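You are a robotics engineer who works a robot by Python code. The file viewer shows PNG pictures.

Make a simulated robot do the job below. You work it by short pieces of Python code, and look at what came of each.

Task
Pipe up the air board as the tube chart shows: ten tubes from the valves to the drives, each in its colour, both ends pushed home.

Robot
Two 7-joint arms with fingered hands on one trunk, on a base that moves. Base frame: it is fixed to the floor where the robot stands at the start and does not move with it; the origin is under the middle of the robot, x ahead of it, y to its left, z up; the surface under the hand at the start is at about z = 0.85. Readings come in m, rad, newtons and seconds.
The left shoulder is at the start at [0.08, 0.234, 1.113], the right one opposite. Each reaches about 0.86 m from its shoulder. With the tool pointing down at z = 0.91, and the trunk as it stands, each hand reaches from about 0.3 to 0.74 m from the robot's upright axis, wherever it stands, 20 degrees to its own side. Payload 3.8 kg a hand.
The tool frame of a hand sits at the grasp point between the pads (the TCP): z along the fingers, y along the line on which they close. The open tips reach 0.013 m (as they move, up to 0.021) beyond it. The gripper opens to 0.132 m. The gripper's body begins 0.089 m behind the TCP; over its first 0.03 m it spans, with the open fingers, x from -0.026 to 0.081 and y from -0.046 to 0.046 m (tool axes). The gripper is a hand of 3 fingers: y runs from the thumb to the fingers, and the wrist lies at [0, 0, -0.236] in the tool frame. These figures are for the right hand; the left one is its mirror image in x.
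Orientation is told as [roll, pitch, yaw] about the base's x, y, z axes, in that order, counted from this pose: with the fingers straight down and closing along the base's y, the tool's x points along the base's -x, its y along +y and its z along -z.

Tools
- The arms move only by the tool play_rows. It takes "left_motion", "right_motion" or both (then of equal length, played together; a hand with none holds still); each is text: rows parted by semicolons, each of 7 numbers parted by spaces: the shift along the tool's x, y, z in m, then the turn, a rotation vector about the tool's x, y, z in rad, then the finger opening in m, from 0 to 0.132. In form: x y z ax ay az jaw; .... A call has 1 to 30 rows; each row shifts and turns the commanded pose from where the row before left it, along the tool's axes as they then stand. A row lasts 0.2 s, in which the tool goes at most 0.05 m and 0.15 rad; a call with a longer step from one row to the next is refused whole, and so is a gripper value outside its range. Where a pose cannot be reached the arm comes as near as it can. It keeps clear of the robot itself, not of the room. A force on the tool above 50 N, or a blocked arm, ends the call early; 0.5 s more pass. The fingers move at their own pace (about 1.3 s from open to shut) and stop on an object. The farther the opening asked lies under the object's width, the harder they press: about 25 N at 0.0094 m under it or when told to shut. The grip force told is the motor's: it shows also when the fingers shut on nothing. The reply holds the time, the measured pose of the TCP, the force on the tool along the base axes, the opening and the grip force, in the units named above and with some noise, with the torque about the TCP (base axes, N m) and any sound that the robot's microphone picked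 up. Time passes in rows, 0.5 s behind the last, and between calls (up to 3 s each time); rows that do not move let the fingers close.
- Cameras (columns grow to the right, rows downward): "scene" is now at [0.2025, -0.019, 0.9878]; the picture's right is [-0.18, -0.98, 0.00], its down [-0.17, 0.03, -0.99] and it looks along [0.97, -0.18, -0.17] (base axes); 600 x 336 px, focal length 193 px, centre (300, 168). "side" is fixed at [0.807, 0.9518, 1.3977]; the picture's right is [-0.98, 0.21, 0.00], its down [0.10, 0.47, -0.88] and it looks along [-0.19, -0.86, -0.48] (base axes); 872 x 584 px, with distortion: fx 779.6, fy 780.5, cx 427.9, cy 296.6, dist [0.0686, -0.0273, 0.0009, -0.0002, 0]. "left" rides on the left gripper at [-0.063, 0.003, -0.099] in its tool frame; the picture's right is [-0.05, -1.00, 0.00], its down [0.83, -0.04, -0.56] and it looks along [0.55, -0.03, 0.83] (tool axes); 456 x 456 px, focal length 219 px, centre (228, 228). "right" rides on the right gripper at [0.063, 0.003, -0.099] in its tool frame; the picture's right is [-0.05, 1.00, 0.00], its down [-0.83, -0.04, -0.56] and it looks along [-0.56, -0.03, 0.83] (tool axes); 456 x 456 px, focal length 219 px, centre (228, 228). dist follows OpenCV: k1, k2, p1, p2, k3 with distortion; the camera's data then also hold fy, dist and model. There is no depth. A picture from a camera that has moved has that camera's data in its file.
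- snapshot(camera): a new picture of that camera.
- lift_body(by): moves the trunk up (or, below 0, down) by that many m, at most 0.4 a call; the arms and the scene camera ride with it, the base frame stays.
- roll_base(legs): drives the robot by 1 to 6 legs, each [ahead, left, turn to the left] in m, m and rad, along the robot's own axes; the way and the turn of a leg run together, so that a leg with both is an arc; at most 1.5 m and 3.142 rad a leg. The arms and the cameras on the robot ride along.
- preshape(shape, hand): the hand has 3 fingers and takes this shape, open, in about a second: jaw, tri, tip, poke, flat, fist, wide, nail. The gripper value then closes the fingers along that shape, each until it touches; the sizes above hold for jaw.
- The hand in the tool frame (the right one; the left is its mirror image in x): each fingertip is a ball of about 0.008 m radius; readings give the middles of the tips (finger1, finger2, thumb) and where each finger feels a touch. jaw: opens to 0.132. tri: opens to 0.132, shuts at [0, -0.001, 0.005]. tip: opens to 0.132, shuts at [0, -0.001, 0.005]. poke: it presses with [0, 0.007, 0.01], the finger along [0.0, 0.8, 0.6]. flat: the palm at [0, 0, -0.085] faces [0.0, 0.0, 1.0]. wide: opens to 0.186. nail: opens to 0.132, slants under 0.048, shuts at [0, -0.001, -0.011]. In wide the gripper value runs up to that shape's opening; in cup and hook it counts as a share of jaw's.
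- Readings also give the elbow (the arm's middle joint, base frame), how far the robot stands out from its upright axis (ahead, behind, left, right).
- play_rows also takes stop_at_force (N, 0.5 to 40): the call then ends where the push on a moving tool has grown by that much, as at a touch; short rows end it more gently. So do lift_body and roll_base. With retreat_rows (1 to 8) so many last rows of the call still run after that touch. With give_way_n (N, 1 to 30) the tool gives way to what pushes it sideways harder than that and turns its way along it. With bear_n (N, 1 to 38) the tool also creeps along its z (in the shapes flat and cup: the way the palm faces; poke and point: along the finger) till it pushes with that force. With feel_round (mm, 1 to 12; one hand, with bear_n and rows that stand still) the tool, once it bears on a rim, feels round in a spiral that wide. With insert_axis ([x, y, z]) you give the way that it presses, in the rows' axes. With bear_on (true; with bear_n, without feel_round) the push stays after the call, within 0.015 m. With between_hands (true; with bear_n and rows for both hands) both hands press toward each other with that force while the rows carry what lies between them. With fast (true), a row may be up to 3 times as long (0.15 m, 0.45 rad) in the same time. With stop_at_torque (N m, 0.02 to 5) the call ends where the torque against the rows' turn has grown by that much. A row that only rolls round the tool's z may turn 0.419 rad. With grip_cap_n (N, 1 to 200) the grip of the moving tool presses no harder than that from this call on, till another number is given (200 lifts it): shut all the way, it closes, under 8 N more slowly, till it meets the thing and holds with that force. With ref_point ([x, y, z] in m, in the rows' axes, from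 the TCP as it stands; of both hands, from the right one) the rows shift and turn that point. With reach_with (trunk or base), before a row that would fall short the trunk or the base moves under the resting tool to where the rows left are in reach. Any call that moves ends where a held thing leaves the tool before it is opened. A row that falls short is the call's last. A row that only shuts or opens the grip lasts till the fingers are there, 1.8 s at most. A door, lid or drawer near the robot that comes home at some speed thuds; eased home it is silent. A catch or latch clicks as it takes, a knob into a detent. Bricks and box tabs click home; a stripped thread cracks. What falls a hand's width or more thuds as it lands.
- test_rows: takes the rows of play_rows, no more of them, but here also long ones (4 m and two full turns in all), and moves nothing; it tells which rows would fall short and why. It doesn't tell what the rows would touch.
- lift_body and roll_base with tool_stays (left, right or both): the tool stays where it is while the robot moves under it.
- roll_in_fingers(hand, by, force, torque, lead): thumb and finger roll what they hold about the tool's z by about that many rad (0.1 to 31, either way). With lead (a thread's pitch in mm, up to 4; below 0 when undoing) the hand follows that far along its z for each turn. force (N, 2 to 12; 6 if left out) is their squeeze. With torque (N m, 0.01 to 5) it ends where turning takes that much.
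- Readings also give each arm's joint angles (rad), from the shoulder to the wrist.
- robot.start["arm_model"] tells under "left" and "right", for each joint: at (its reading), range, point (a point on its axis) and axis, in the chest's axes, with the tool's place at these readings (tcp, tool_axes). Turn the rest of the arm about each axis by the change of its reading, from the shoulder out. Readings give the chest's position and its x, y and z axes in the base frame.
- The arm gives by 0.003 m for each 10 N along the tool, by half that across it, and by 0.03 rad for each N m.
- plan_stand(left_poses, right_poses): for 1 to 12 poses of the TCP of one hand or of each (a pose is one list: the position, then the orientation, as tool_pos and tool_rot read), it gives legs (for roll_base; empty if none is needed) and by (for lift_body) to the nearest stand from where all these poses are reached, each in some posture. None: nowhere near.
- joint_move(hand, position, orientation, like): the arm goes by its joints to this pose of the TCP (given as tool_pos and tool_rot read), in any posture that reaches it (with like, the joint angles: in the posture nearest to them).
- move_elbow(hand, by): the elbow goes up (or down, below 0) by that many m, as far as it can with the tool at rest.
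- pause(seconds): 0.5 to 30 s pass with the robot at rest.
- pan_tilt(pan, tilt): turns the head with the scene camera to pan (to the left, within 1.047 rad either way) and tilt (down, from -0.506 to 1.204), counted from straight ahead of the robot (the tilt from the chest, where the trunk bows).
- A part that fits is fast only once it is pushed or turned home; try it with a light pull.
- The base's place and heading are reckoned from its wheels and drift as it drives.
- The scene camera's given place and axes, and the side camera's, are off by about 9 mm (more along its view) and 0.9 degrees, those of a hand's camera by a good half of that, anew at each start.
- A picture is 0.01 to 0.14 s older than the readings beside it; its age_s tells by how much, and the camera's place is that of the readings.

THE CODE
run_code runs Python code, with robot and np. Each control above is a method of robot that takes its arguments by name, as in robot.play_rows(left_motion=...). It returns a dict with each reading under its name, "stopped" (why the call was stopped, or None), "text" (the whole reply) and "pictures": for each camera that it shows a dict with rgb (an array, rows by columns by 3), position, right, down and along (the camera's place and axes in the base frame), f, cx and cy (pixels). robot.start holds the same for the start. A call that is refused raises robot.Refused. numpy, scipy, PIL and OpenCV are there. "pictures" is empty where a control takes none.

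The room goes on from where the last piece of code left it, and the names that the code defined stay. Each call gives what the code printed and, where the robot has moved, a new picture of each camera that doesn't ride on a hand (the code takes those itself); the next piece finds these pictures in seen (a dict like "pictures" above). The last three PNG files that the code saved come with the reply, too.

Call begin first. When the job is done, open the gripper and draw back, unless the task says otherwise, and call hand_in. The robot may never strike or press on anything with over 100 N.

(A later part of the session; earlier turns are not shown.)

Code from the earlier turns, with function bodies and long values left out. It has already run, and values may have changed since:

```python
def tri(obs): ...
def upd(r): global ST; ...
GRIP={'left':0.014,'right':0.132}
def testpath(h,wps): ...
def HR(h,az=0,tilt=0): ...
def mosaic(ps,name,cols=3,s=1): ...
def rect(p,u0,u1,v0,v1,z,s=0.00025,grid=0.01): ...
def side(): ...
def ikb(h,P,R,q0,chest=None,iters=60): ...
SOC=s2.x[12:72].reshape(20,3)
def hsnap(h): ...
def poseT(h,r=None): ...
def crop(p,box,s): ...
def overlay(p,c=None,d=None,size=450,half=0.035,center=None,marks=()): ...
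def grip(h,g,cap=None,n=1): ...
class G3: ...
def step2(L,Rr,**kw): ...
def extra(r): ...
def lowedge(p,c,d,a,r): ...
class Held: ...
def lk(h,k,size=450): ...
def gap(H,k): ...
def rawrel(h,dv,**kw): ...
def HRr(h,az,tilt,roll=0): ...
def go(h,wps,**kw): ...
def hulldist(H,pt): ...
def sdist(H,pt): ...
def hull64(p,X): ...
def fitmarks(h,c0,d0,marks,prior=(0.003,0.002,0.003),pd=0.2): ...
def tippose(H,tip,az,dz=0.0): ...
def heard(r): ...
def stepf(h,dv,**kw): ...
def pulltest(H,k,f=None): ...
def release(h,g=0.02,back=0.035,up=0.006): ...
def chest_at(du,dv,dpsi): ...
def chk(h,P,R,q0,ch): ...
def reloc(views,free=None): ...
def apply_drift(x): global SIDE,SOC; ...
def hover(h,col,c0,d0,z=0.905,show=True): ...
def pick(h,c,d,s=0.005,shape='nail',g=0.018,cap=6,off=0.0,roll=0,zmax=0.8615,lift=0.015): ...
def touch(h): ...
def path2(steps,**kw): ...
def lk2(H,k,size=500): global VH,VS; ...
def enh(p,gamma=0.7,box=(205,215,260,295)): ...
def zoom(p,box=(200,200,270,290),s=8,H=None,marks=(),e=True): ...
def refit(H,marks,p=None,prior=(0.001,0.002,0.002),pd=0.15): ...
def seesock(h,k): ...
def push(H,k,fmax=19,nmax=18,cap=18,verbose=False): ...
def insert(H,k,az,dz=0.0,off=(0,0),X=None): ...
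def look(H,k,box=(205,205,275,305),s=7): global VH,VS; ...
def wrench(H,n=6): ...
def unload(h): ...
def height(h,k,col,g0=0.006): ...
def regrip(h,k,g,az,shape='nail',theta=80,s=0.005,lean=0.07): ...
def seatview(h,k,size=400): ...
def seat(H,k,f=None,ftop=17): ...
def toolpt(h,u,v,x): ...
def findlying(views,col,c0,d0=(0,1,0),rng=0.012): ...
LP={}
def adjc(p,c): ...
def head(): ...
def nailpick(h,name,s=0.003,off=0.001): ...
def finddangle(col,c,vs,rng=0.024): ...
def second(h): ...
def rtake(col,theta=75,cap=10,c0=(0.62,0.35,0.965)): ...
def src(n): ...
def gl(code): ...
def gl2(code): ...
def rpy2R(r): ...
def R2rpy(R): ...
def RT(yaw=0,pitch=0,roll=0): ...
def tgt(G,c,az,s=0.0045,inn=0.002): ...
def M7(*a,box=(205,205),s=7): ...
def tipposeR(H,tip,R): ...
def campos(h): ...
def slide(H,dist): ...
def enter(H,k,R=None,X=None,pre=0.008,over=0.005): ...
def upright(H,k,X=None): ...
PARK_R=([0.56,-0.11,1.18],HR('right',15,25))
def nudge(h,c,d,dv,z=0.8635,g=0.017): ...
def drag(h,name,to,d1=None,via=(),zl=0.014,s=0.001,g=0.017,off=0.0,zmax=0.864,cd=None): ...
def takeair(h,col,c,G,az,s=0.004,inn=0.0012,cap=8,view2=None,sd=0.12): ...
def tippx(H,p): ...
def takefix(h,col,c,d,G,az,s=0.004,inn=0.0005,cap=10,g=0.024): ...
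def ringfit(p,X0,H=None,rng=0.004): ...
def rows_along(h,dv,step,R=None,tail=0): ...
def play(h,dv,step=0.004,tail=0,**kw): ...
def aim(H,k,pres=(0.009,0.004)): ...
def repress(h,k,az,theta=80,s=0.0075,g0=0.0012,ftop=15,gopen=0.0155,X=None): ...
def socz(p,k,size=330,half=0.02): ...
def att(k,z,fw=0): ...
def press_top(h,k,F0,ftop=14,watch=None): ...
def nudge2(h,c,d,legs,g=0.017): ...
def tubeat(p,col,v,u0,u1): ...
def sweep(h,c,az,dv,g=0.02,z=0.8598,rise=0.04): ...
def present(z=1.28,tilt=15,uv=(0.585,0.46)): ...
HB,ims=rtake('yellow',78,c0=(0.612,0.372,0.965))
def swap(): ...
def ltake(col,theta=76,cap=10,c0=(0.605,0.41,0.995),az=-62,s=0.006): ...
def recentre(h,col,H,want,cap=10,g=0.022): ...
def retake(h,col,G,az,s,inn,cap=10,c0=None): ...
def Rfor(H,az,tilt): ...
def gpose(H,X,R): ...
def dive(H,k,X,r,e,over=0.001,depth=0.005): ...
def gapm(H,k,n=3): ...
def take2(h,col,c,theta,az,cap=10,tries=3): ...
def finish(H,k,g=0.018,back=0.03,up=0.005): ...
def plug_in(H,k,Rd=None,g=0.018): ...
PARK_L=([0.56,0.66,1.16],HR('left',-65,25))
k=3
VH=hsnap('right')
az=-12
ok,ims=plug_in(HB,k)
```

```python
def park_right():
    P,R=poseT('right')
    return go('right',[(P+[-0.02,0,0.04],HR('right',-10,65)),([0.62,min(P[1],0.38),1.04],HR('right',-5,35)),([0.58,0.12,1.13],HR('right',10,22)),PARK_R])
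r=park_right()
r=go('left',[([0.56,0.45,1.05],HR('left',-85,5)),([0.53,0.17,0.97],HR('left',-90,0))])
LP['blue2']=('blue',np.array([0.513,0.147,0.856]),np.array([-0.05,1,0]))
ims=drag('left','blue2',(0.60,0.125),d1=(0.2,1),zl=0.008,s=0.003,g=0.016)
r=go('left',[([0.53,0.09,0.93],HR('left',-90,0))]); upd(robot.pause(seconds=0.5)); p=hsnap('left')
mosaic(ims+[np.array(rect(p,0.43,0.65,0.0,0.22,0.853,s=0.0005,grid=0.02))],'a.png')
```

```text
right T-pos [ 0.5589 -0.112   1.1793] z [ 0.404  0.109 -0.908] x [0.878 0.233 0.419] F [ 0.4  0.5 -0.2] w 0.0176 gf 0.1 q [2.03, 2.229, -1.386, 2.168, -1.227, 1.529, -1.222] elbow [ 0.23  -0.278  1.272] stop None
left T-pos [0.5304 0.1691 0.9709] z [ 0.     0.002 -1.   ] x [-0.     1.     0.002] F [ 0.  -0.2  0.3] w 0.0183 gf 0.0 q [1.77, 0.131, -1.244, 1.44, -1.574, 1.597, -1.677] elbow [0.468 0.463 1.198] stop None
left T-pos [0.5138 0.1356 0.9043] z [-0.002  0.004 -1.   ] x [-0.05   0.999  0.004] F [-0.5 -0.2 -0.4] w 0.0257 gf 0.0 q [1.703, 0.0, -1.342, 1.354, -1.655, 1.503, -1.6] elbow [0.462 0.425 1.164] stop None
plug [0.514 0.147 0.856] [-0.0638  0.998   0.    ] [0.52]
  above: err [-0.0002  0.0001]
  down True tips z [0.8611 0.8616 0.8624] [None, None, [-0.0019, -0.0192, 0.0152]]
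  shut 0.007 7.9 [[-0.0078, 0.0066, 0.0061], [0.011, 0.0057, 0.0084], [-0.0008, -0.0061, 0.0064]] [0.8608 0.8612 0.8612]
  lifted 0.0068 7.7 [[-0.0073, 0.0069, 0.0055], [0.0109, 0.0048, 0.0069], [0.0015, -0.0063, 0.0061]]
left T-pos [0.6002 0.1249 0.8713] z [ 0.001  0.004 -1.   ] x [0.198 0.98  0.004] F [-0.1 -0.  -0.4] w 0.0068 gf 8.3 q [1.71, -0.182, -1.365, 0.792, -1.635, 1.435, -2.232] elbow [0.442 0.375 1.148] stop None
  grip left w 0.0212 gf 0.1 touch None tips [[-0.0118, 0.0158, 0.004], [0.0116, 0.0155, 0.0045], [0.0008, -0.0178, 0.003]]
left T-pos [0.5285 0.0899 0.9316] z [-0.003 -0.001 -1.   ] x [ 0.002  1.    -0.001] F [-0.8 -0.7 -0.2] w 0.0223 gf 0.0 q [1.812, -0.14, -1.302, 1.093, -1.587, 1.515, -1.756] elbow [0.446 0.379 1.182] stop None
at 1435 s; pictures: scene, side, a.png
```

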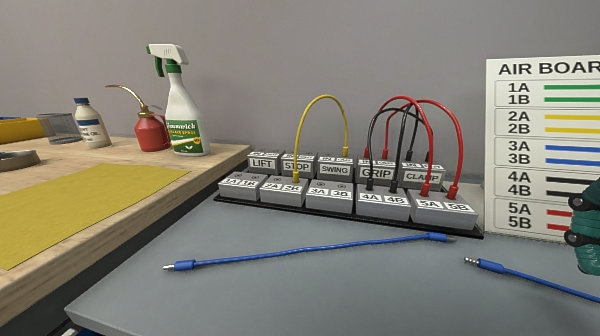

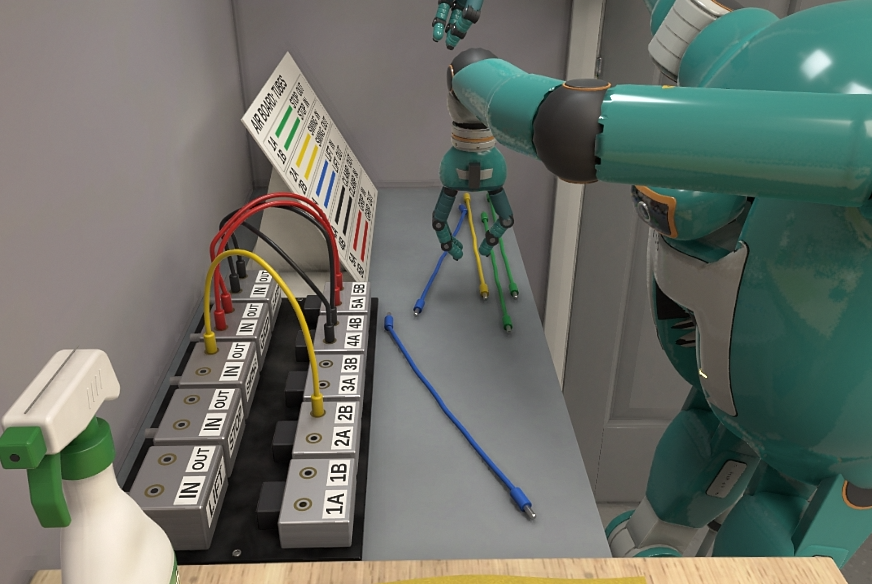

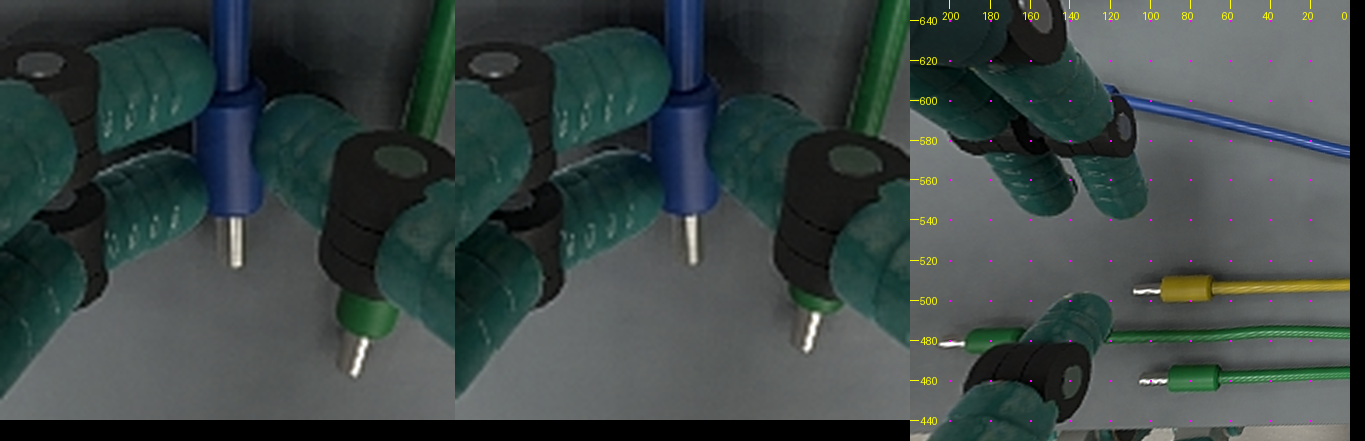

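```python
grip('left',0.026,200,2)
c,d=hover('left','yellow',np.array([0.505,0.079]),(-0.03,1),z=0.905,show=False)
nudge2('left',c,d,[(0.8642,(0.018,0)),(0.8605,(0.022,0))],g=0.016)
p=hsnap('left'); c,d,scs=findlying([p],'yellow',c+[0.033,0,0],(0.15,1,0)); print(c,d,scs); LP['yel2']=('yellow',c,d)
mosaic([overlay(p,c,d,450,0.06),np.array(rect(p,0.43,0.65,0.0,0.22,0.853,s=0.0005,grid=0.02))],'a.png')
```

```text
grip left w 0.0261 gf 0.1 touch None tips [[-0.0116, 0.0208, 0.0044], [0.0124, 0.0208, 0.0049], [-0.0004, -0.022, 0.004]]
left T-pos [0.5077 0.0672 0.9045] z [-0. -0. -1.] x [-0.03  1.   -0.  ] F [-0.8  0.2 -1. ] w 0.0261 gf 0.1 q [1.792, -0.22, -1.339, 1.059, -1.613, 1.475, -1.682] elbow [0.437 0.355 1.173] stop None
plug [0.5064 0.0801 0.856 ] [-0.0175  0.9998  0.    ] [0.45]
  nudge None [0.8629 0.8633 0.8635]
  nudge None [0.8599 0.8603 0.8613]
  grip left w 0.023 gf 2.1 touch [None, None, [0.0001, -0.0232, 0.0144]] tips [[-0.0125, 0.0189, 0.0047], [0.0118, 0.0185, 0.0054], [-0.0002, -0.0201, 0.0041]]
[0.5429 0.0777 0.856 ] [0.2088 0.978  0.    ] [0.41]
at 1447 s; pictures: scene, side, a.png
```

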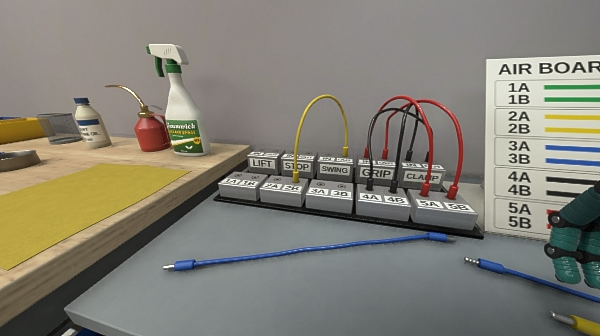

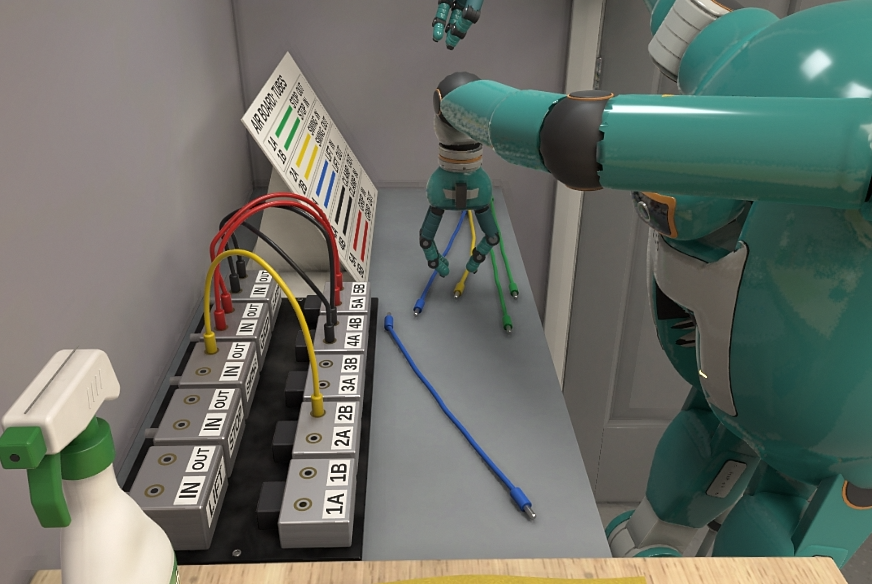

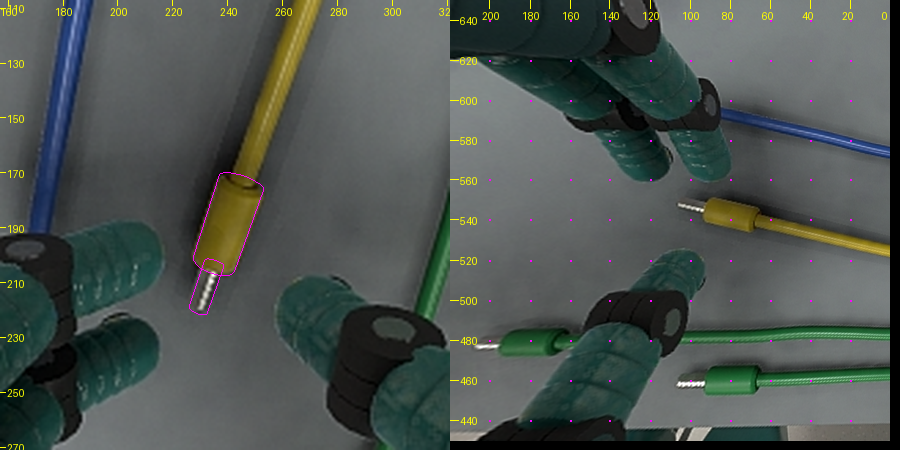

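```python
def present(z=1.305,tilt=15,uv=(0.61,0.38)):
    P,R=poseT('left')
    for wp in[(P+[0,0,0.08],R),([0.575,P[1]*0.6+0.4*0.38,1.05],HR('left',-85,0)),([0.59,0.36,1.17],HR('left',-82,8)),([uv[0],uv[1],z],HR('left',-80,tilt))]:
        r=go('left',[wp],step=0.02)
        if r is None or r['stopped']: return False
    print(touch('left')); return True
t=testpath('left',[([c[0],c[1]-0.003,0.842],HR('left',-102,0))]); print(t[:150])
if t.startswith('every'):
    ok,ims=nailpick('left','yel2'); print(ok)
    if ok: ok=present(); upd(robot.pause(seconds=3))
    mosaic(ims+[crop(hsnap('left'),(170,180,300,300),3.5)],'a.png')
```

```text
every row is in reach
left fingertips at the last pose, as now bent (base frame): [[0.559, -0.057, 0.836], [0.57, -0.035, 0.836], [0.528, -0.03, 0.837
  grip left w 0.0259 gf 0.0 touch None tips [[-0.0117, 0.0207, -0.0097], [0.0118, 0.0205, -0.0109], [0.0002, -0.0219, -0.0112]]
left T-pos [0.5403 0.0647 0.8917] z [-0.002  0.    -1.   ] x [ 0.214  0.977 -0.   ] F [ 1.  -0.3  0.7] w 0.026 gf 0.1 q [1.794, -0.283, -1.356, 0.846, -1.593, 1.449, -2.079] elbow [0.428 0.338 1.166] stop None
plug [0.5436 0.0774 0.856 ] [0.2187 0.9758 0.    ] [0.45]
  above: err [0.0004 0.0009]
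  down True tips z [0.8586 0.8582 0.8592] None
  shut 0.0075 6.5 [[-0.0073, 0.0068, -0.0087], [0.0108, 0.0054, -0.0076], [0.0011, -0.0065, -0.0097]] [0.8583 0.8586 0.8586]
  lifted 0.0071 6.4 [[-0.0074, 0.0062, -0.0101], [0.0104, 0.0049, -0.0104], [0.0013, -0.0065, -0.0102]]
  grip left w 0.0058 gf 14.0 touch [[-0.0077, 0.0053, -0.0104], [0.0115, 0.0041, -0.0108], [0.0015, -0.0061, -0.0096]] tips [[-0.0125, 0.0102, -0.0111], [0.0119, 0.0096, -0.0104], [-0.0011, -0.0122, -0.0127]]
True
left T-pos [0.5448 0.0722 0.9425] z [-0.001  0.    -1.   ] x [ 0.219  0.976 -0.   ] F [ 0.4 -0.3  0.1] w 0.0058 gf 13.4 q [1.876, -0.216, -1.297, 0.908, -1.541, 1.515, -2.072] elbow [0.434 0.352 1.193] stop None
left T-pos [0.5732 0.1979 1.05  ] z [ 0.006 -0.006 -1.   ] x [-0.092  0.996 -0.006] F [ 0.1 -1.2 -1.3] w 0.0058 gf 14.0 q [1.906, 0.225, -1.197, 1.318, -1.435, 1.66, -1.747] elbow [0.467 0.476 1.251] stop None
left T-pos [0.5904 0.3605 1.1701] z [ 0.022 -0.13  -0.991] x [-0.133  0.982 -0.131] F [0.5 0.1 0.2] w 0.0058 gf 14.1 q [1.909, 0.717, -1.049, 1.499, -1.248, 1.77, -1.916] elbow [0.429 0.622 1.298] stop None
left T-pos [0.6082 0.3796 1.3038] z [ 0.043 -0.261 -0.964] x [-0.168  0.95  -0.265] F [ 0.5  0.4 -0.5] w 0.0057 gf 14.0 q [2.15, 0.731, -1.082, 1.096, -1.073, 1.878, -2.101] elbow [0.405 0.605 1.372] stop None
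[[-0.0066, 0.0061, -0.0103], [0.0108, 0.0051, -0.0105], [0.0004, -0.0071, -0.0115]]
at 1471 s; pictures: scene, side, a.png
```

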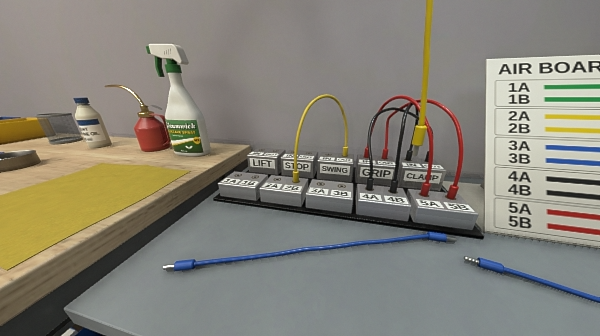

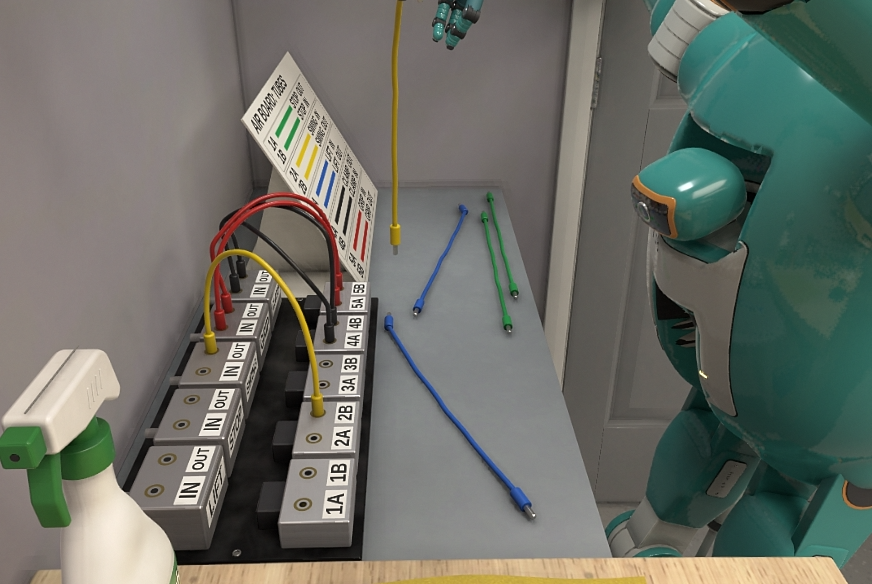

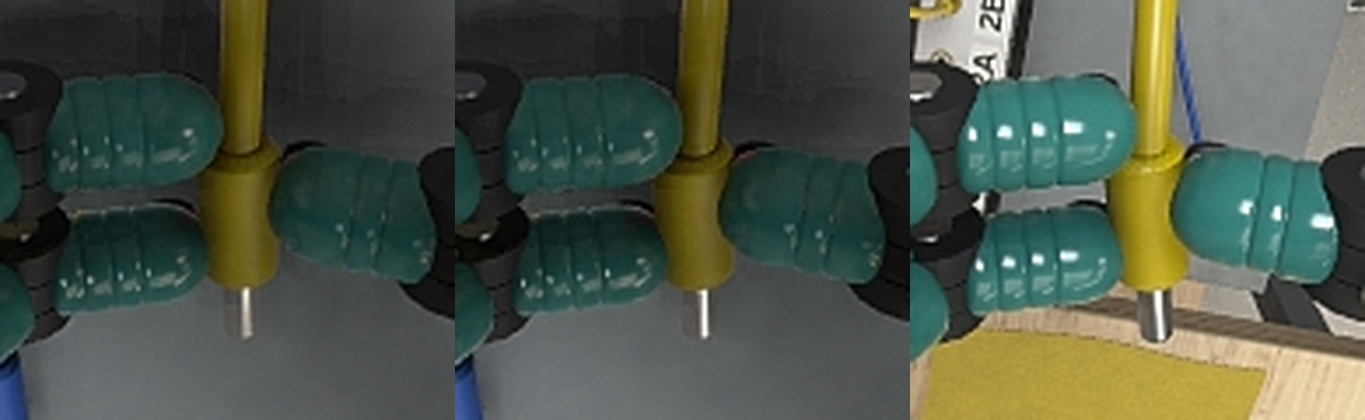

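```python
def locate(col,a,b):
    vs=[side(),head()]; c0=tri([(vs[0],*a),(vs[1],*b)])[0]; return finddangle(col,np.array(c0),vs,rng=0.006)[0]
def handspot(col,c,to=(0.615,0.365,0.975)):
    P,R=poseT('left'); dv=np.array(to)-c; r=go('left',[(P+dv,R)],step=0.01); upd(robot.pause(seconds=3))
    return finddangle(col,np.array(to),[side(),head()],rng=0.018)[0]
def rtake2(col,c,theta=80):
    GRIP['right']=0.034; r=go('right',[([0.60,0.18,1.06],HR('right',55,50))],grip_cap_n=200)
    return take2('right',col,c,theta,60)
c=locate('yellow',(395,235),(420,135)); c=handspot('yellow',c)
HB,ims=rtake2('yellow',c); mosaic(ims,'a.png')
```

```text
dangling [0.6306 0.2346 1.0152] [0.54, 0.44]
left T-pos [0.5925 0.5087 1.2658] z [ 0.045 -0.261 -0.964] x [-0.169  0.949 -0.265] F [-0.3  0.4 -0.8] w 0.0057 gf 13.8 q [2.037, 1.065, -1.162, 1.312, -1.018, 1.843, -2.274] elbow [0.354 0.7   1.349] stop None
dangling [0.6143 0.362  0.9771] [0.53, 0.51]
right T-pos [0.6009 0.179  1.0607] z [ 0.44   0.627 -0.643] x [0.373 0.524 0.766] F [ 0.6 -0.3  1. ] w 0.0333 gf 0.1 q [1.719, 1.698, -1.625, 2.47, -1.983, 0.501, -0.874] elbow [ 0.386 -0.235  1.293] stop None
right T-pos [0.5953 0.3269 1.0056] z [ 0.489  0.854 -0.176] x [0.084 0.155 0.984] F [0.1 0.4 0.2] w 0.0333 gf 0.1 q [0.543, 0.862, -0.71, 2.33, -2.871, 0.572, -0.909] elbow [ 0.406 -0.156  0.98 ] stop None
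dangling [0.6145 0.3639 0.9773] [0.43, 0.46, 0.49]
   [0.6144 0.3638 0.9772] [ 0.0246  0.0551 -0.9982] [0.45, 0.48, 0.49]
right T-pos [0.6135 0.3615 0.9828] z [ 0.496  0.861 -0.111] x [0.062 0.092 0.994] F [-0.6  0.2  0.9] w 0.0333 gf 0.0 q [0.463, 0.627, -0.648, 2.169, -2.801, 0.496, -1.189] elbow [ 0.382 -0.107  0.926] stop None
  grip right w 0.0231 gf 0.1 touch None tips [[0.0116, 0.0178, 0.0053], [-0.0119, 0.0199, 0.0047], [-0.0002, -0.0194, 0.0043]]
   in tool [-0.0053 -0.0008  0.0047] want [-0.0039 -0.001   0.0044] [0.45]
   in tool [-0.0042 -0.0008  0.0045] want [-0.0039 -0.001   0.0044] [0.45]
  grip right w 0.0055 gf 3.7 touch [[0.0071, 0.0068, 0.0037], [-0.0112, 0.006, 0.0044], [0.0007, -0.0058, 0.0036]] tips [[0.012, 0.0103, 0.0047], [-0.0116, 0.0115, 0.0055], [-0.0001, -0.013, 0.0037]]
  grip right w 0.0038 gf 10.1 touch [[0.0076, 0.0061, 0.0043], [-0.0104, 0.0052, 0.0047], [-0.001, -0.0056, 0.0037]] tips [[0.012, 0.0098, 0.0056], [-0.0122, 0.0106, 0.0055], [0.0001, -0.012, 0.0044]]
at 1494 s; pictures: scene, side, a.png
```

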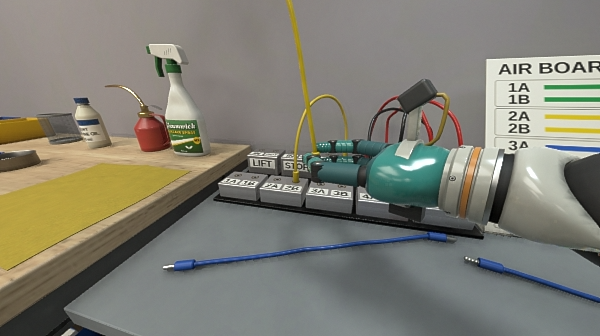

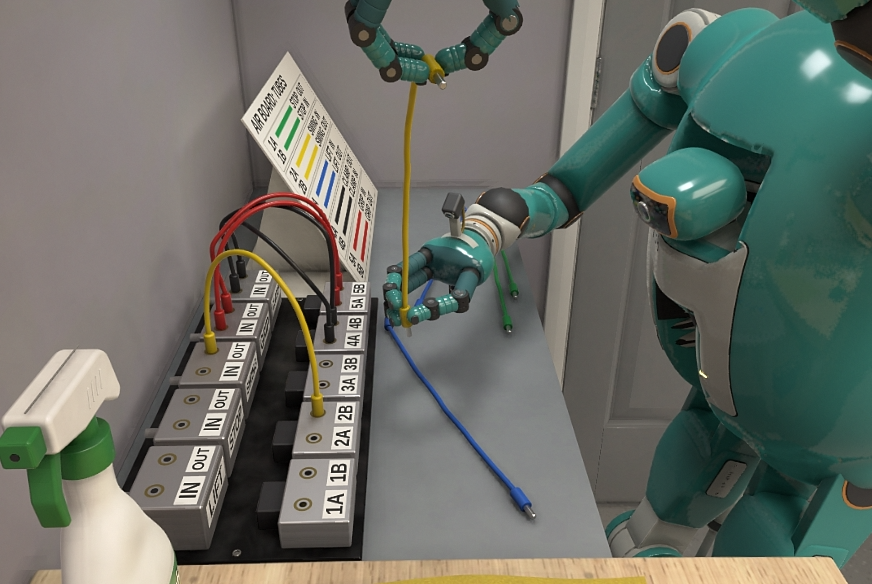

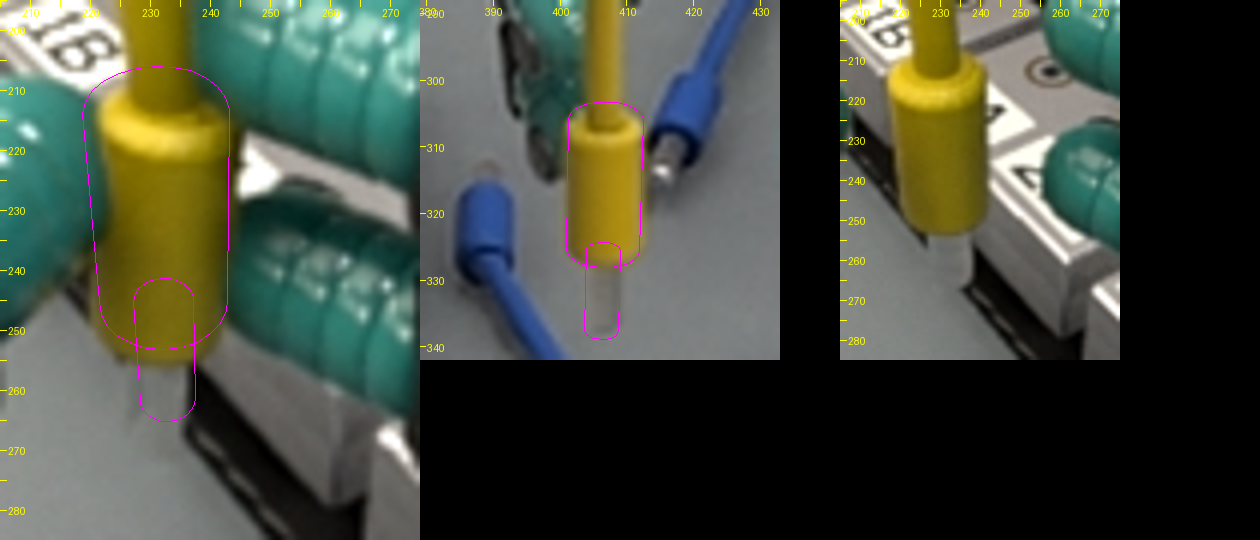

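```python
def swap_take(col):
    if not swap(): return None,[]
    upd(robot.pause(seconds=3)); vs=[hsnap('left'),head()]; c,scs=finddangle(col,np.array([0.625,0.43,1.005]),vs,rng=0.042)
    if min(scs)<0.2: return None,[overlay(p,c,np.array([0,0,-1.]),400,0.06) for p in vs]
    return take2('left',col,c,82,-62)
HA,ims=swap_take('yellow'); mosaic(ims+[zoom(hsnap('right'),(205,195,275,285),6,H=HB)],'a.png',cols=4)
```

```text
left T-pos [0.6214 0.4415 1.0304] z [ 0.369 -0.782 -0.502] x [-0.209  0.456 -0.865] F [-0.5 -0.3 -0.9] w 0.005 gf 9.6 q [1.176, 1.26, -1.044, 1.894, -0.948, 0.621, -2.402] elbow [0.284 0.791 1.172] stop None
right T-pos [0.6011 0.2775 1.2899] z [ 0.088  0.366 -0.927] x [0.223 0.899 0.376] F [ 0.   0.9 -0.4] w 0.0035 gf 10.4 q [1.936, 0.935, -0.796, 1.552, -1.206, 1.805, -1.457] elbow [ 0.526 -0.037  1.329] stop None
[[-0.006, 0.005, -0.0078], [0.0114, 0.0039, -0.0098], [0.0007, -0.0063, -0.0099]] [[0.0069, 0.0055, 0.0048], [-0.0117, 0.0058, 0.0043], [-0.001, -0.0054, 0.0031]]
  grip left w 0.038 gf 0.0 touch None tips [[-0.0117, 0.0284, -0.0107], [0.0116, 0.0278, -0.0109], [-0.0007, -0.0303, -0.0107]]
left T-pos [0.5933 0.4959 1.0642] z [ 0.367 -0.783 -0.502] x [-0.21   0.457 -0.865] F [-0.6  0.5 -0.4] w 0.0396 gf 0.1 q [1.101, 1.429, -0.922, 1.922, -0.77, 0.737, -2.531] elbow [0.238 0.813 1.19 ] stop None
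  grip left w 0.0365 gf 0.1 touch None tips [[-0.0121, 0.0264, 0.0053], [0.012, 0.0262, 0.0046], [0.0, -0.0273, 0.0045]]
[[0.0064, 0.0076, 0.0049], [-0.0114, 0.006, 0.0041], [-0.0013, -0.0051, 0.0046]]
dangling [0.6229 0.4283 0.9964] [0.42, 0.49]
left T-pos [0.6064 0.4628 1.028 ] z [ 0.46  -0.878 -0.137] x [-0.06   0.123 -0.991] F [-0.1  0.4 -0.3] w 0.0326 gf 0.0 q [0.634, 1.122, -0.583, 1.874, -0.672, 0.604, -2.882] elbow [0.224 0.792 1.063] stop None
dangling [0.6224 0.4291 0.9964] [0.47, 0.45, 0.48]
   [0.6224 0.429  0.9964] [ 0.0129  0.0302 -0.9995] [0.47, 0.46, 0.49]
left T-pos [0.622  0.4326 1.0043] z [ 0.47  -0.869 -0.156] x [-0.047  0.152 -0.987] F [ 0.1 -0.5 -0.4] w 0.0326 gf 0.1 q [0.634, 0.972, -0.572, 1.84, -0.927, 0.599, -2.752] elbow [0.24  0.767 1.025] stop None
  grip left w 0.0237 gf 0.1 touch None tips [[-0.012, 0.0187, 0.0045], [0.0118, 0.0186, 0.0046], [0.0001, -0.0212, 0.0035]]
   in tool [ 0.0069 -0.0008  0.0042] want [ 0.0054 -0.001   0.0047] [0.45]
   in tool [ 0.0052 -0.0014  0.0046] want [ 0.0054 -0.001   0.0047] [0.45]
  grip left w 0.0051 gf 3.8 touch [[-0.0067, 0.0025, 0.0052], [0.0117, 0.0049, 0.0034], [0.0, -0.0077, 0.0037]] tips [[-0.0117, 0.0068, 0.0055], [0.0124, 0.0112, 0.0049], [-0.0009, -0.0146, 0.0049]]
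  grip left w 0.0039 gf 9.8 touch [[-0.0053, 0.0032, 0.0045], [0.0122, 0.0049, 0.0039], [-0.0004, -0.0066, 0.0031]] tips [[-0.0117, 0.0068, 0.0055], [0.0124, 0.0112, 0.0049], [-0.0001, -0.0141, 0.0045]]
at 1521 s; pictures: scene, side, a.png
```

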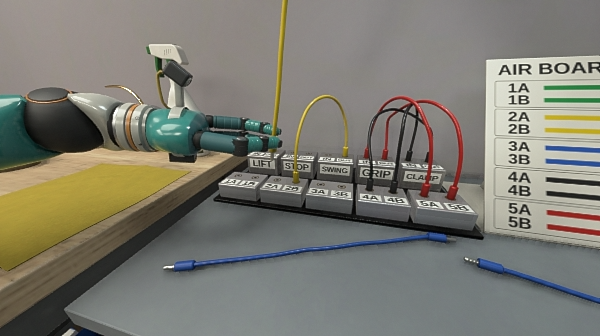

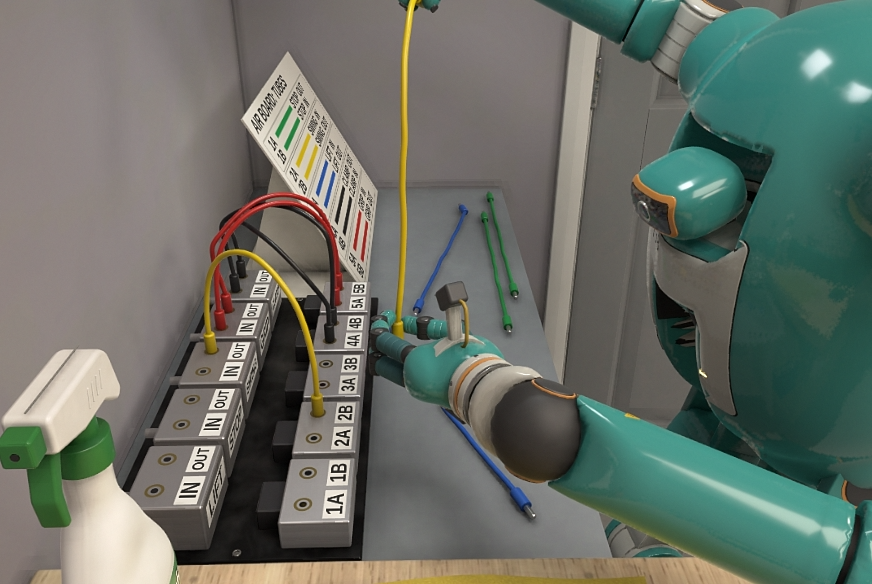

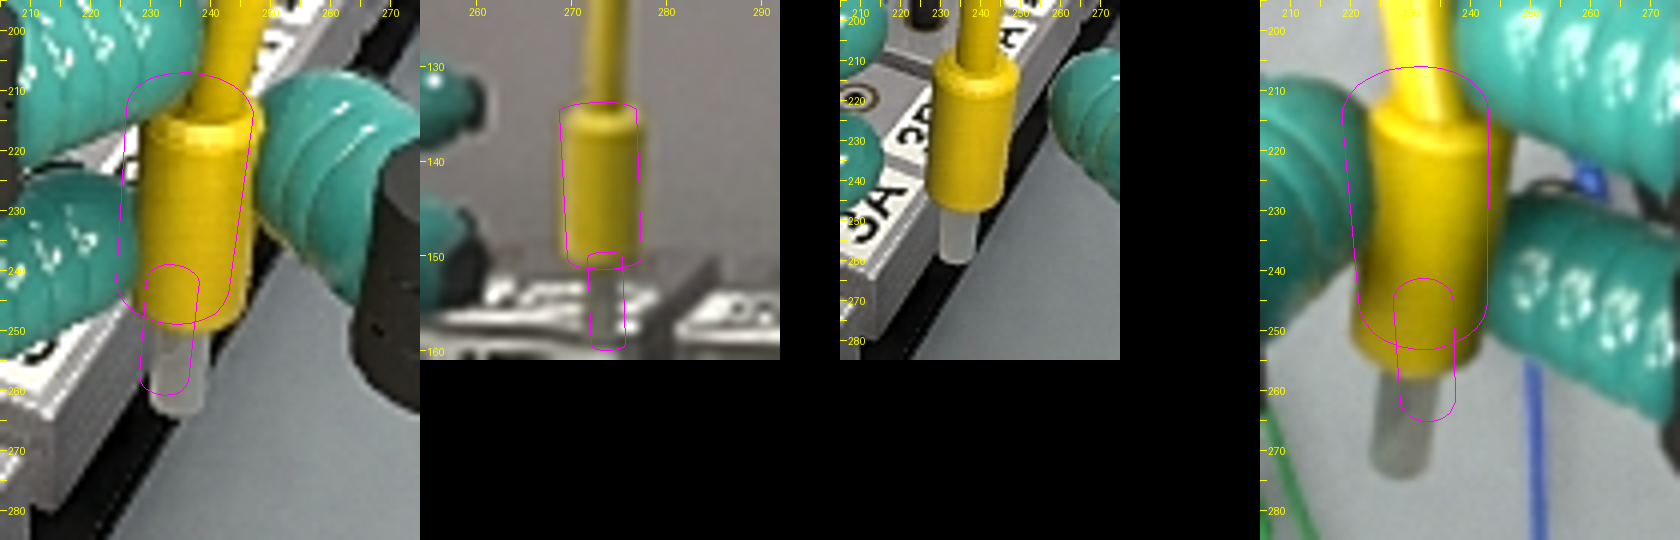

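```python
VH=hsnap('left')
refit(HA,M7(('s',190,334),('s',133,295),('s',246,295),('s',139,125),('s',263,122),('p',149,380),('p',176,419),('p',206,380),box=(205,195),s=6),prior=(0.001,0.002,0.001),pd=0.2)
k=14; az=-50; Rd=Rfor(HA,az,77); a_=np.array([np.cos(np.radians(az)),np.sin(np.radians(az)),0])
wl=[([0.70,0.51,1.03],HR('left',-58,68)),([0.80,0.46,0.99],HR('left',az,72)),tipposeR(HA,SOC[k]-a_*0.008+[0,0,0.015],Rd)]
print(testpath('left',wl+[gpose(HA,SOC[k]+[0,0,0.011],Rd)])[:160], ikb('left',*gpose(HA,SOC[k]+[0,0,0.011],Rd),[1.0,0.48,-0.75,1.1,-1.18,0.43,-2.67]))
r=path2([(wl[0],([0.62,0.33,1.21],HR('right',60,12))),(wl[1],([0.655,0.38,1.16],HR('right',25,12))),(wl[2],([0.675,0.39,1.12],HR('right',-5,15)))],step=0.02,astep=0.08)
upd(robot.pause(seconds=0.5)); look(HA,k)
```

```text
held c [ 0.0057 -0.0013  0.0051] d [ 0.9999 -0.0036  0.0157] res [ 0.3 -0.7 -0.2 -0.6 -0.   0.3 -1.2  0.5 -0.1 -0.7  1.5  0.   0.4]
every row is in reach
left fingertips at the last pose, as now bent (base frame): [[0.906, 0.194, 0.933], [0.907, 0.201, 0.909], [0.885, 0.188, 0.921]] (array([ 0.9804,  0.2293, -0.2388,  0.8483, -1.5023,  0.8169, -2.8714]), np.float64(8.044445623145284e-05), np.float64(0.00031023405463699734), array([0.3912, 0.5696, 0.9916]))
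left T-pos [0.8346 0.3774 0.9579] z [ 0.625 -0.747 -0.228] x [-0.142  0.179 -0.974] F [ 0.3 -0.  -0.6] w 0.0037 gf 10.2 q [1.077, 0.471, -0.702, 0.993, -1.086, 0.592, -2.786] elbow [0.394 0.629 1.028] stop None
right T-pos [0.6737 0.3904 1.119 ] z [ 0.26  -0.026 -0.965] x [ 0.962 -0.081  0.262] F [-0.  -0.8  0.1] w 0.0032 gf 9.7 q [2.0, 0.478, -1.299, 1.244, -1.536, 1.667, -0.103] elbow [0.538 0.111 1.307] stop None
[[-0.006, 0.0034, 0.0044], [0.01, 0.0045, 0.0037], [0.0, -0.0075, 0.0034]] [[0.006, 0.007, 0.0032], [-0.0103, 0.0052, 0.0044], [-0.0015, -0.0051, 0.0044]]
[[-0.0055, 0.0046, 0.0054], [0.0114, 0.0048, 0.0036], [0.0006, -0.0071, 0.0037]]
at 1530 s; pictures: scene, side, a.png
```

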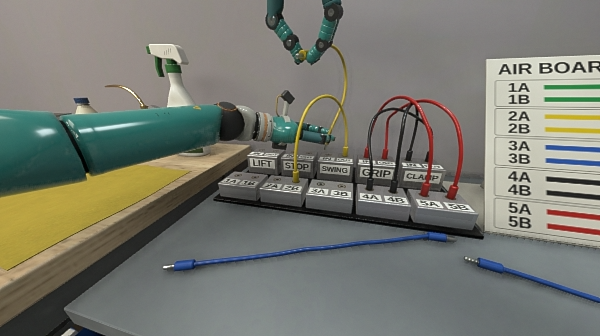

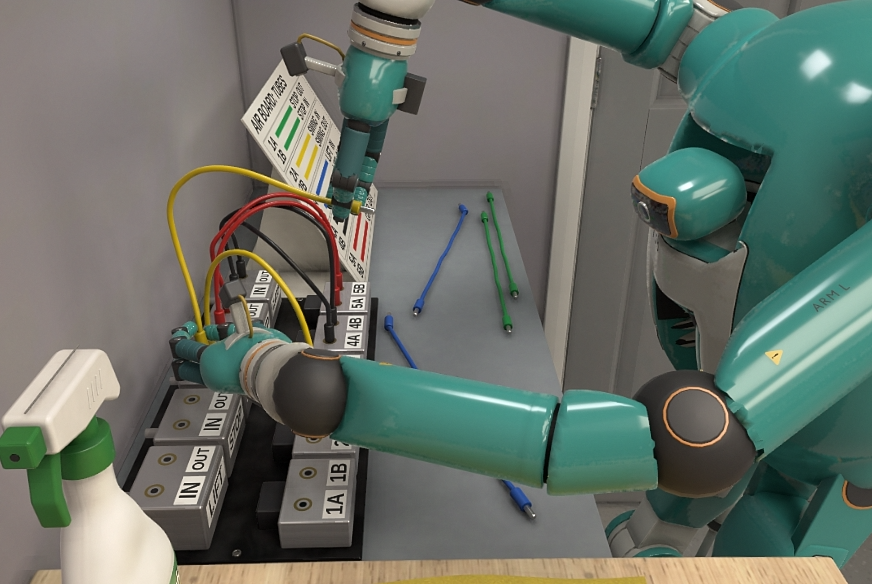

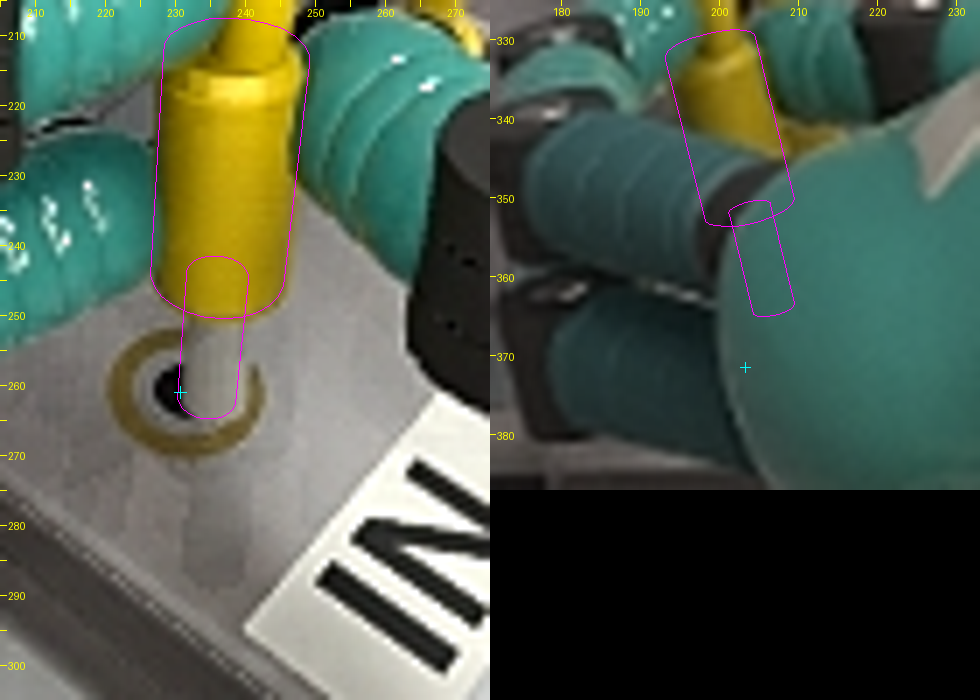

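```python
ok,ims=plug_in(HA,k); mosaic(ims+[zoom(hsnap('right'),(205,195,275,285),6,H=HB)],'a.png',cols=4)
```

```text
ring 0.32 off [ 0.     -0.0004] along 0.0181 across [0.0023 0.001  0.0003]
  ring 0.33 off [ 0.     -0.0002] along 0.0052 across [-0.001   0.0001 -0.0005]
  ring 0.34 off [-0.0002 -0.0008] along 0.0039 across [ 0.0001  0.0002 -0.0001]
  dive: touched False gap 0.0109 [0.4 0.1 2.2]
  upright by [-0.006   0.0068  0.    ] [ 1.1 -1.   1.3] gap 0.0067
   ['heard: snap']
  push (gap mm:N) 5.8:2 5.2:5 4.1:8 2.9:11 1.0:10 [ 0.5 -0.2  9.8] [[-0.0073, 0.0025, 0.0053], [0.0123, 0.0049, 0.0062], [0.0003, -0.0074, 0.0057]]
  seat 0.1:11 0.3:13 0.2:15 [[-0.0074, 0.0036, 0.0055], [0.0127, 0.006, 0.0079], [0.0002, -0.007, 0.005]]
  tips z [0.9397 0.9177 0.9288]
left T-pos [0.8178 0.4001 0.9403] z [ 0.627 -0.745 -0.227] x [-0.14   0.178 -0.974] F [-0.5  0.3 -1. ] w 0.0188 gf 0.0 q [1.002, 0.51, -0.672, 1.049, -1.077, 0.606, -2.826] elbow [0.38  0.645 1.015] stop None
at 1558 s; pictures: scene, side, a.png
```

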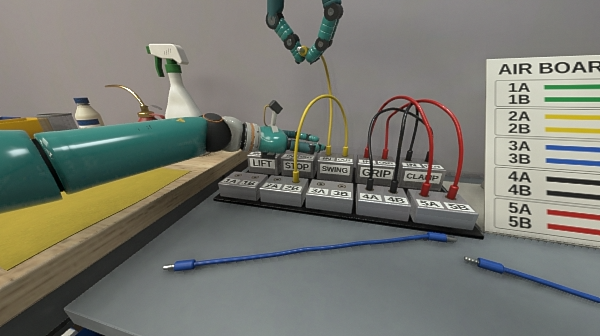

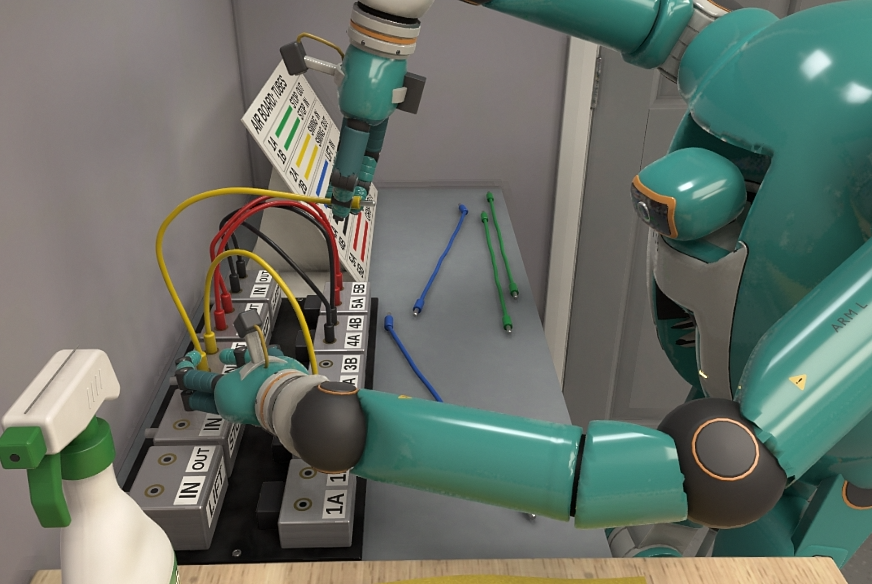

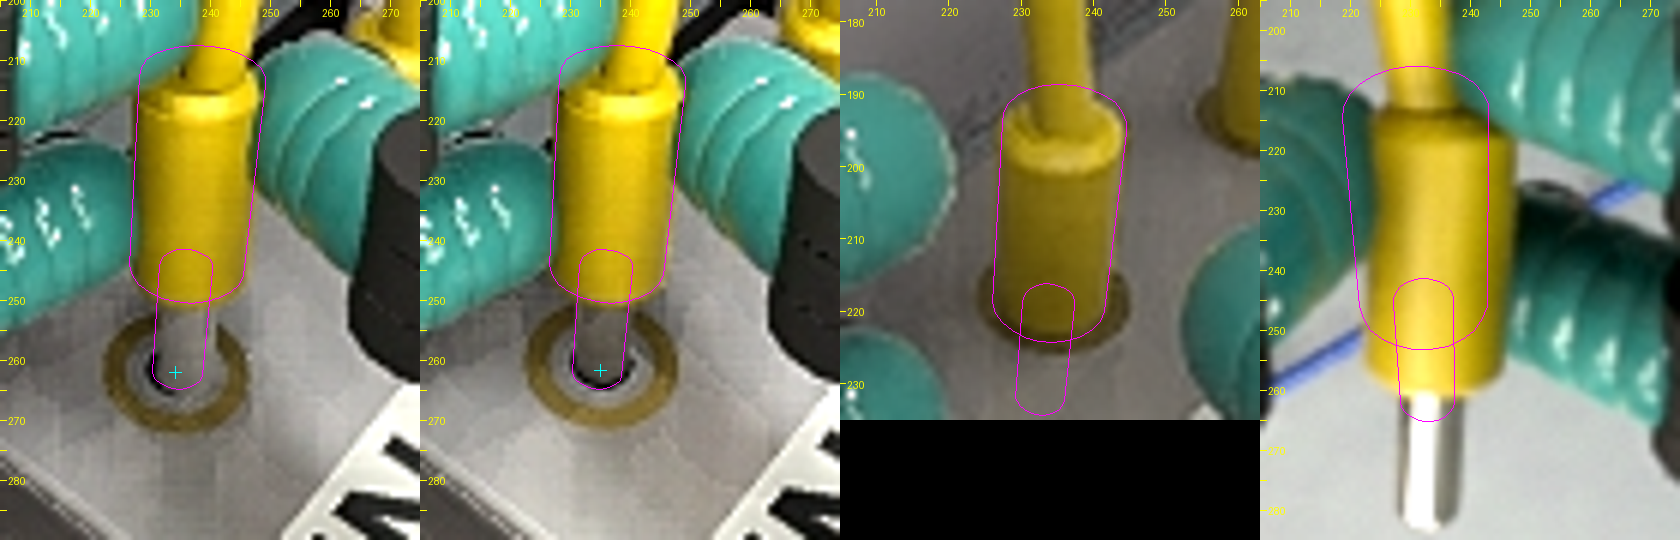

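```python
r=go('right',[([0.665,0.40,1.10],HR('right',-10,3))],step=0.015); im0=zoom(hsnap('right'),(205,195,275,295),5,H=HB)
r=go('left',[([0.79,0.47,1.0],HR('left',-52,68)),([0.68,0.57,1.08],HR('left',-60,50)),PARK_L])
r=go('right',[([0.665,0.445,1.04],HR('right',-22,15))],step=0.012); upd(robot.pause(seconds=1)); im1=zoom(hsnap('right'),(205,195,275,295),5,H=HB); print(touch('right'))
mosaic([im0,im1],'a.png')
```

```text
right T-pos [0.6658 0.3997 1.1023] z [ 0.05  -0.003 -0.999] x [ 0.983 -0.176  0.05 ] F [1.8 0.2 0. ] w 0.0029 gf 9.7 q [1.957, 0.405, -1.258, 1.035, -1.412, 1.717, -0.138] elbow [0.537 0.13  1.285] stop None
left T-pos [0.5594 0.6618 1.159 ] z [ 0.178 -0.383 -0.906] x [-0.381  0.822 -0.423] F [-0.9  0.  -0.3] w 0.0188 gf 0.1 q [1.435, 1.471, -0.81, 1.553, -1.073, 1.655, -2.346] elbow [0.247 0.802 1.259] stop None
right T-pos [0.6657 0.4448 1.0383] z [ 0.245 -0.098 -0.964] x [ 0.893 -0.365  0.264] F [-0.   0.1  0.3] w 0.0029 gf 10.0 q [1.953, 0.23, -1.396, 1.016, -1.583, 1.607, 0.192] elbow [0.523 0.181 1.263] stop None
[[0.0076, 0.0066, 0.0038], [-0.0099, 0.0059, 0.0012], [-0.0004, -0.0043, 0.0027]]
at 1566 s; pictures: scene, side, a.png
```

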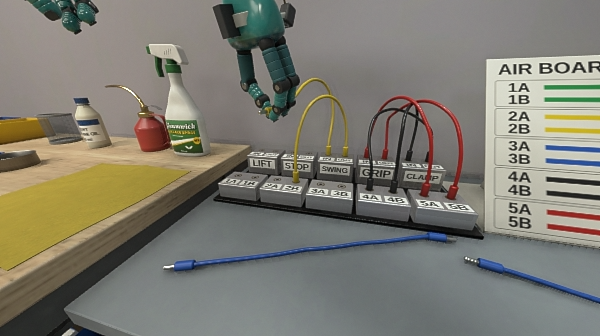

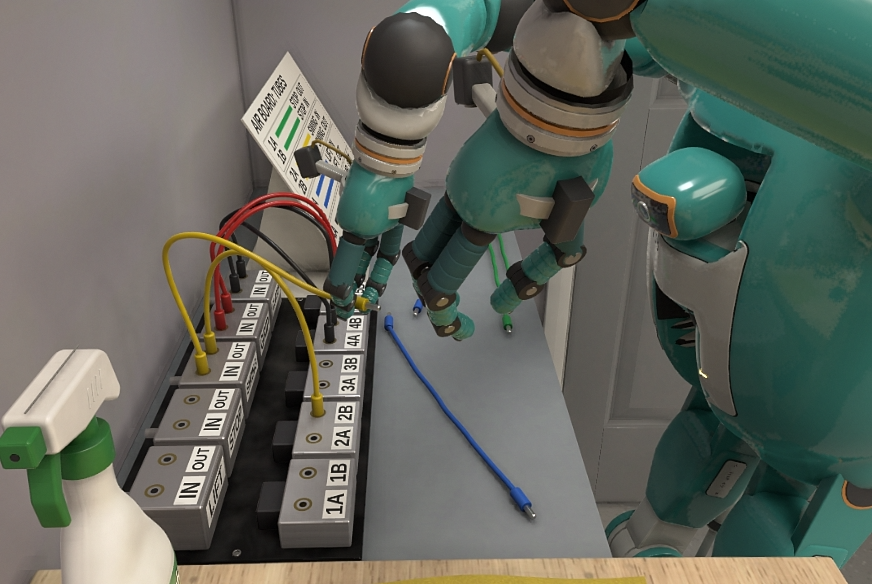

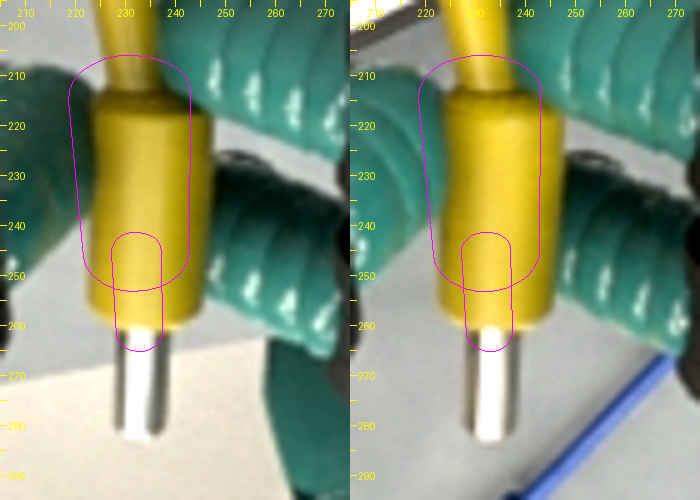

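```python
VH=hsnap('right')
refit(HB,M7(('s',140,332),('s',88,300),('s',205,300),('s',94,105),('s',215,110),('p',114,410),('p',140,446),('p',166,410),box=(205,195),s=5),prior=(0.002,0.002,0.002),pd=0.6)
for azs in(-20,-25,-30,-35):
    a_=np.array([np.cos(np.radians(azs)),np.sin(np.radians(azs)),0]); cc=SOC[14]-a_*0.28; cc[2]=0.868; dd=-a_*0.78+[0,0,-0.62]
    P1,R1=HB.pose(cc,azs,dd); P2,R2=G3('right',80).pose(cc,azs,dd)
    print(azs,cc,R1[:,2],testpath('right',[(P1+[0,0,0.05],R1),(P1,R1),(P2,R2)])[:170].split('\n')[0])
```

```text
held c [-0.0052  0.0017  0.002 ] d [-0.955  -0.0721 -0.2877] res [ 0.3  0.9  1.7  0.8 -0.1  0.2  0.4  1.   0.3  0.2  0.3 -0.  -0. ]
-20 [0.5765 0.4682 0.868 ] [ 0.7716 -0.2809 -0.5707] every row is in reach
-25 [0.5858 0.4907 0.868 ] [ 0.7442 -0.347  -0.5707] every row is in reach
-30 [0.5971 0.5124 0.868 ] [ 0.7111 -0.4106 -0.5707] right hand would fall short: row 2, 3, 4 (row 2: joint 2 at its end (1 is at the shoulder); short by 0.013 m and 0.052 rad; another posture of the arm reaches the last po
-35 [0.6102 0.533  0.868 ] [ 0.6727 -0.471  -0.5707] right hand would fall short: row 2, 3, 4 (row 2: joint 2 at its end (1 is at the shoulder); short by 0.042 m and 0.192 rad; the last pose is in reach with the trunk moved
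at 1566 s; pictures: scene, side
```

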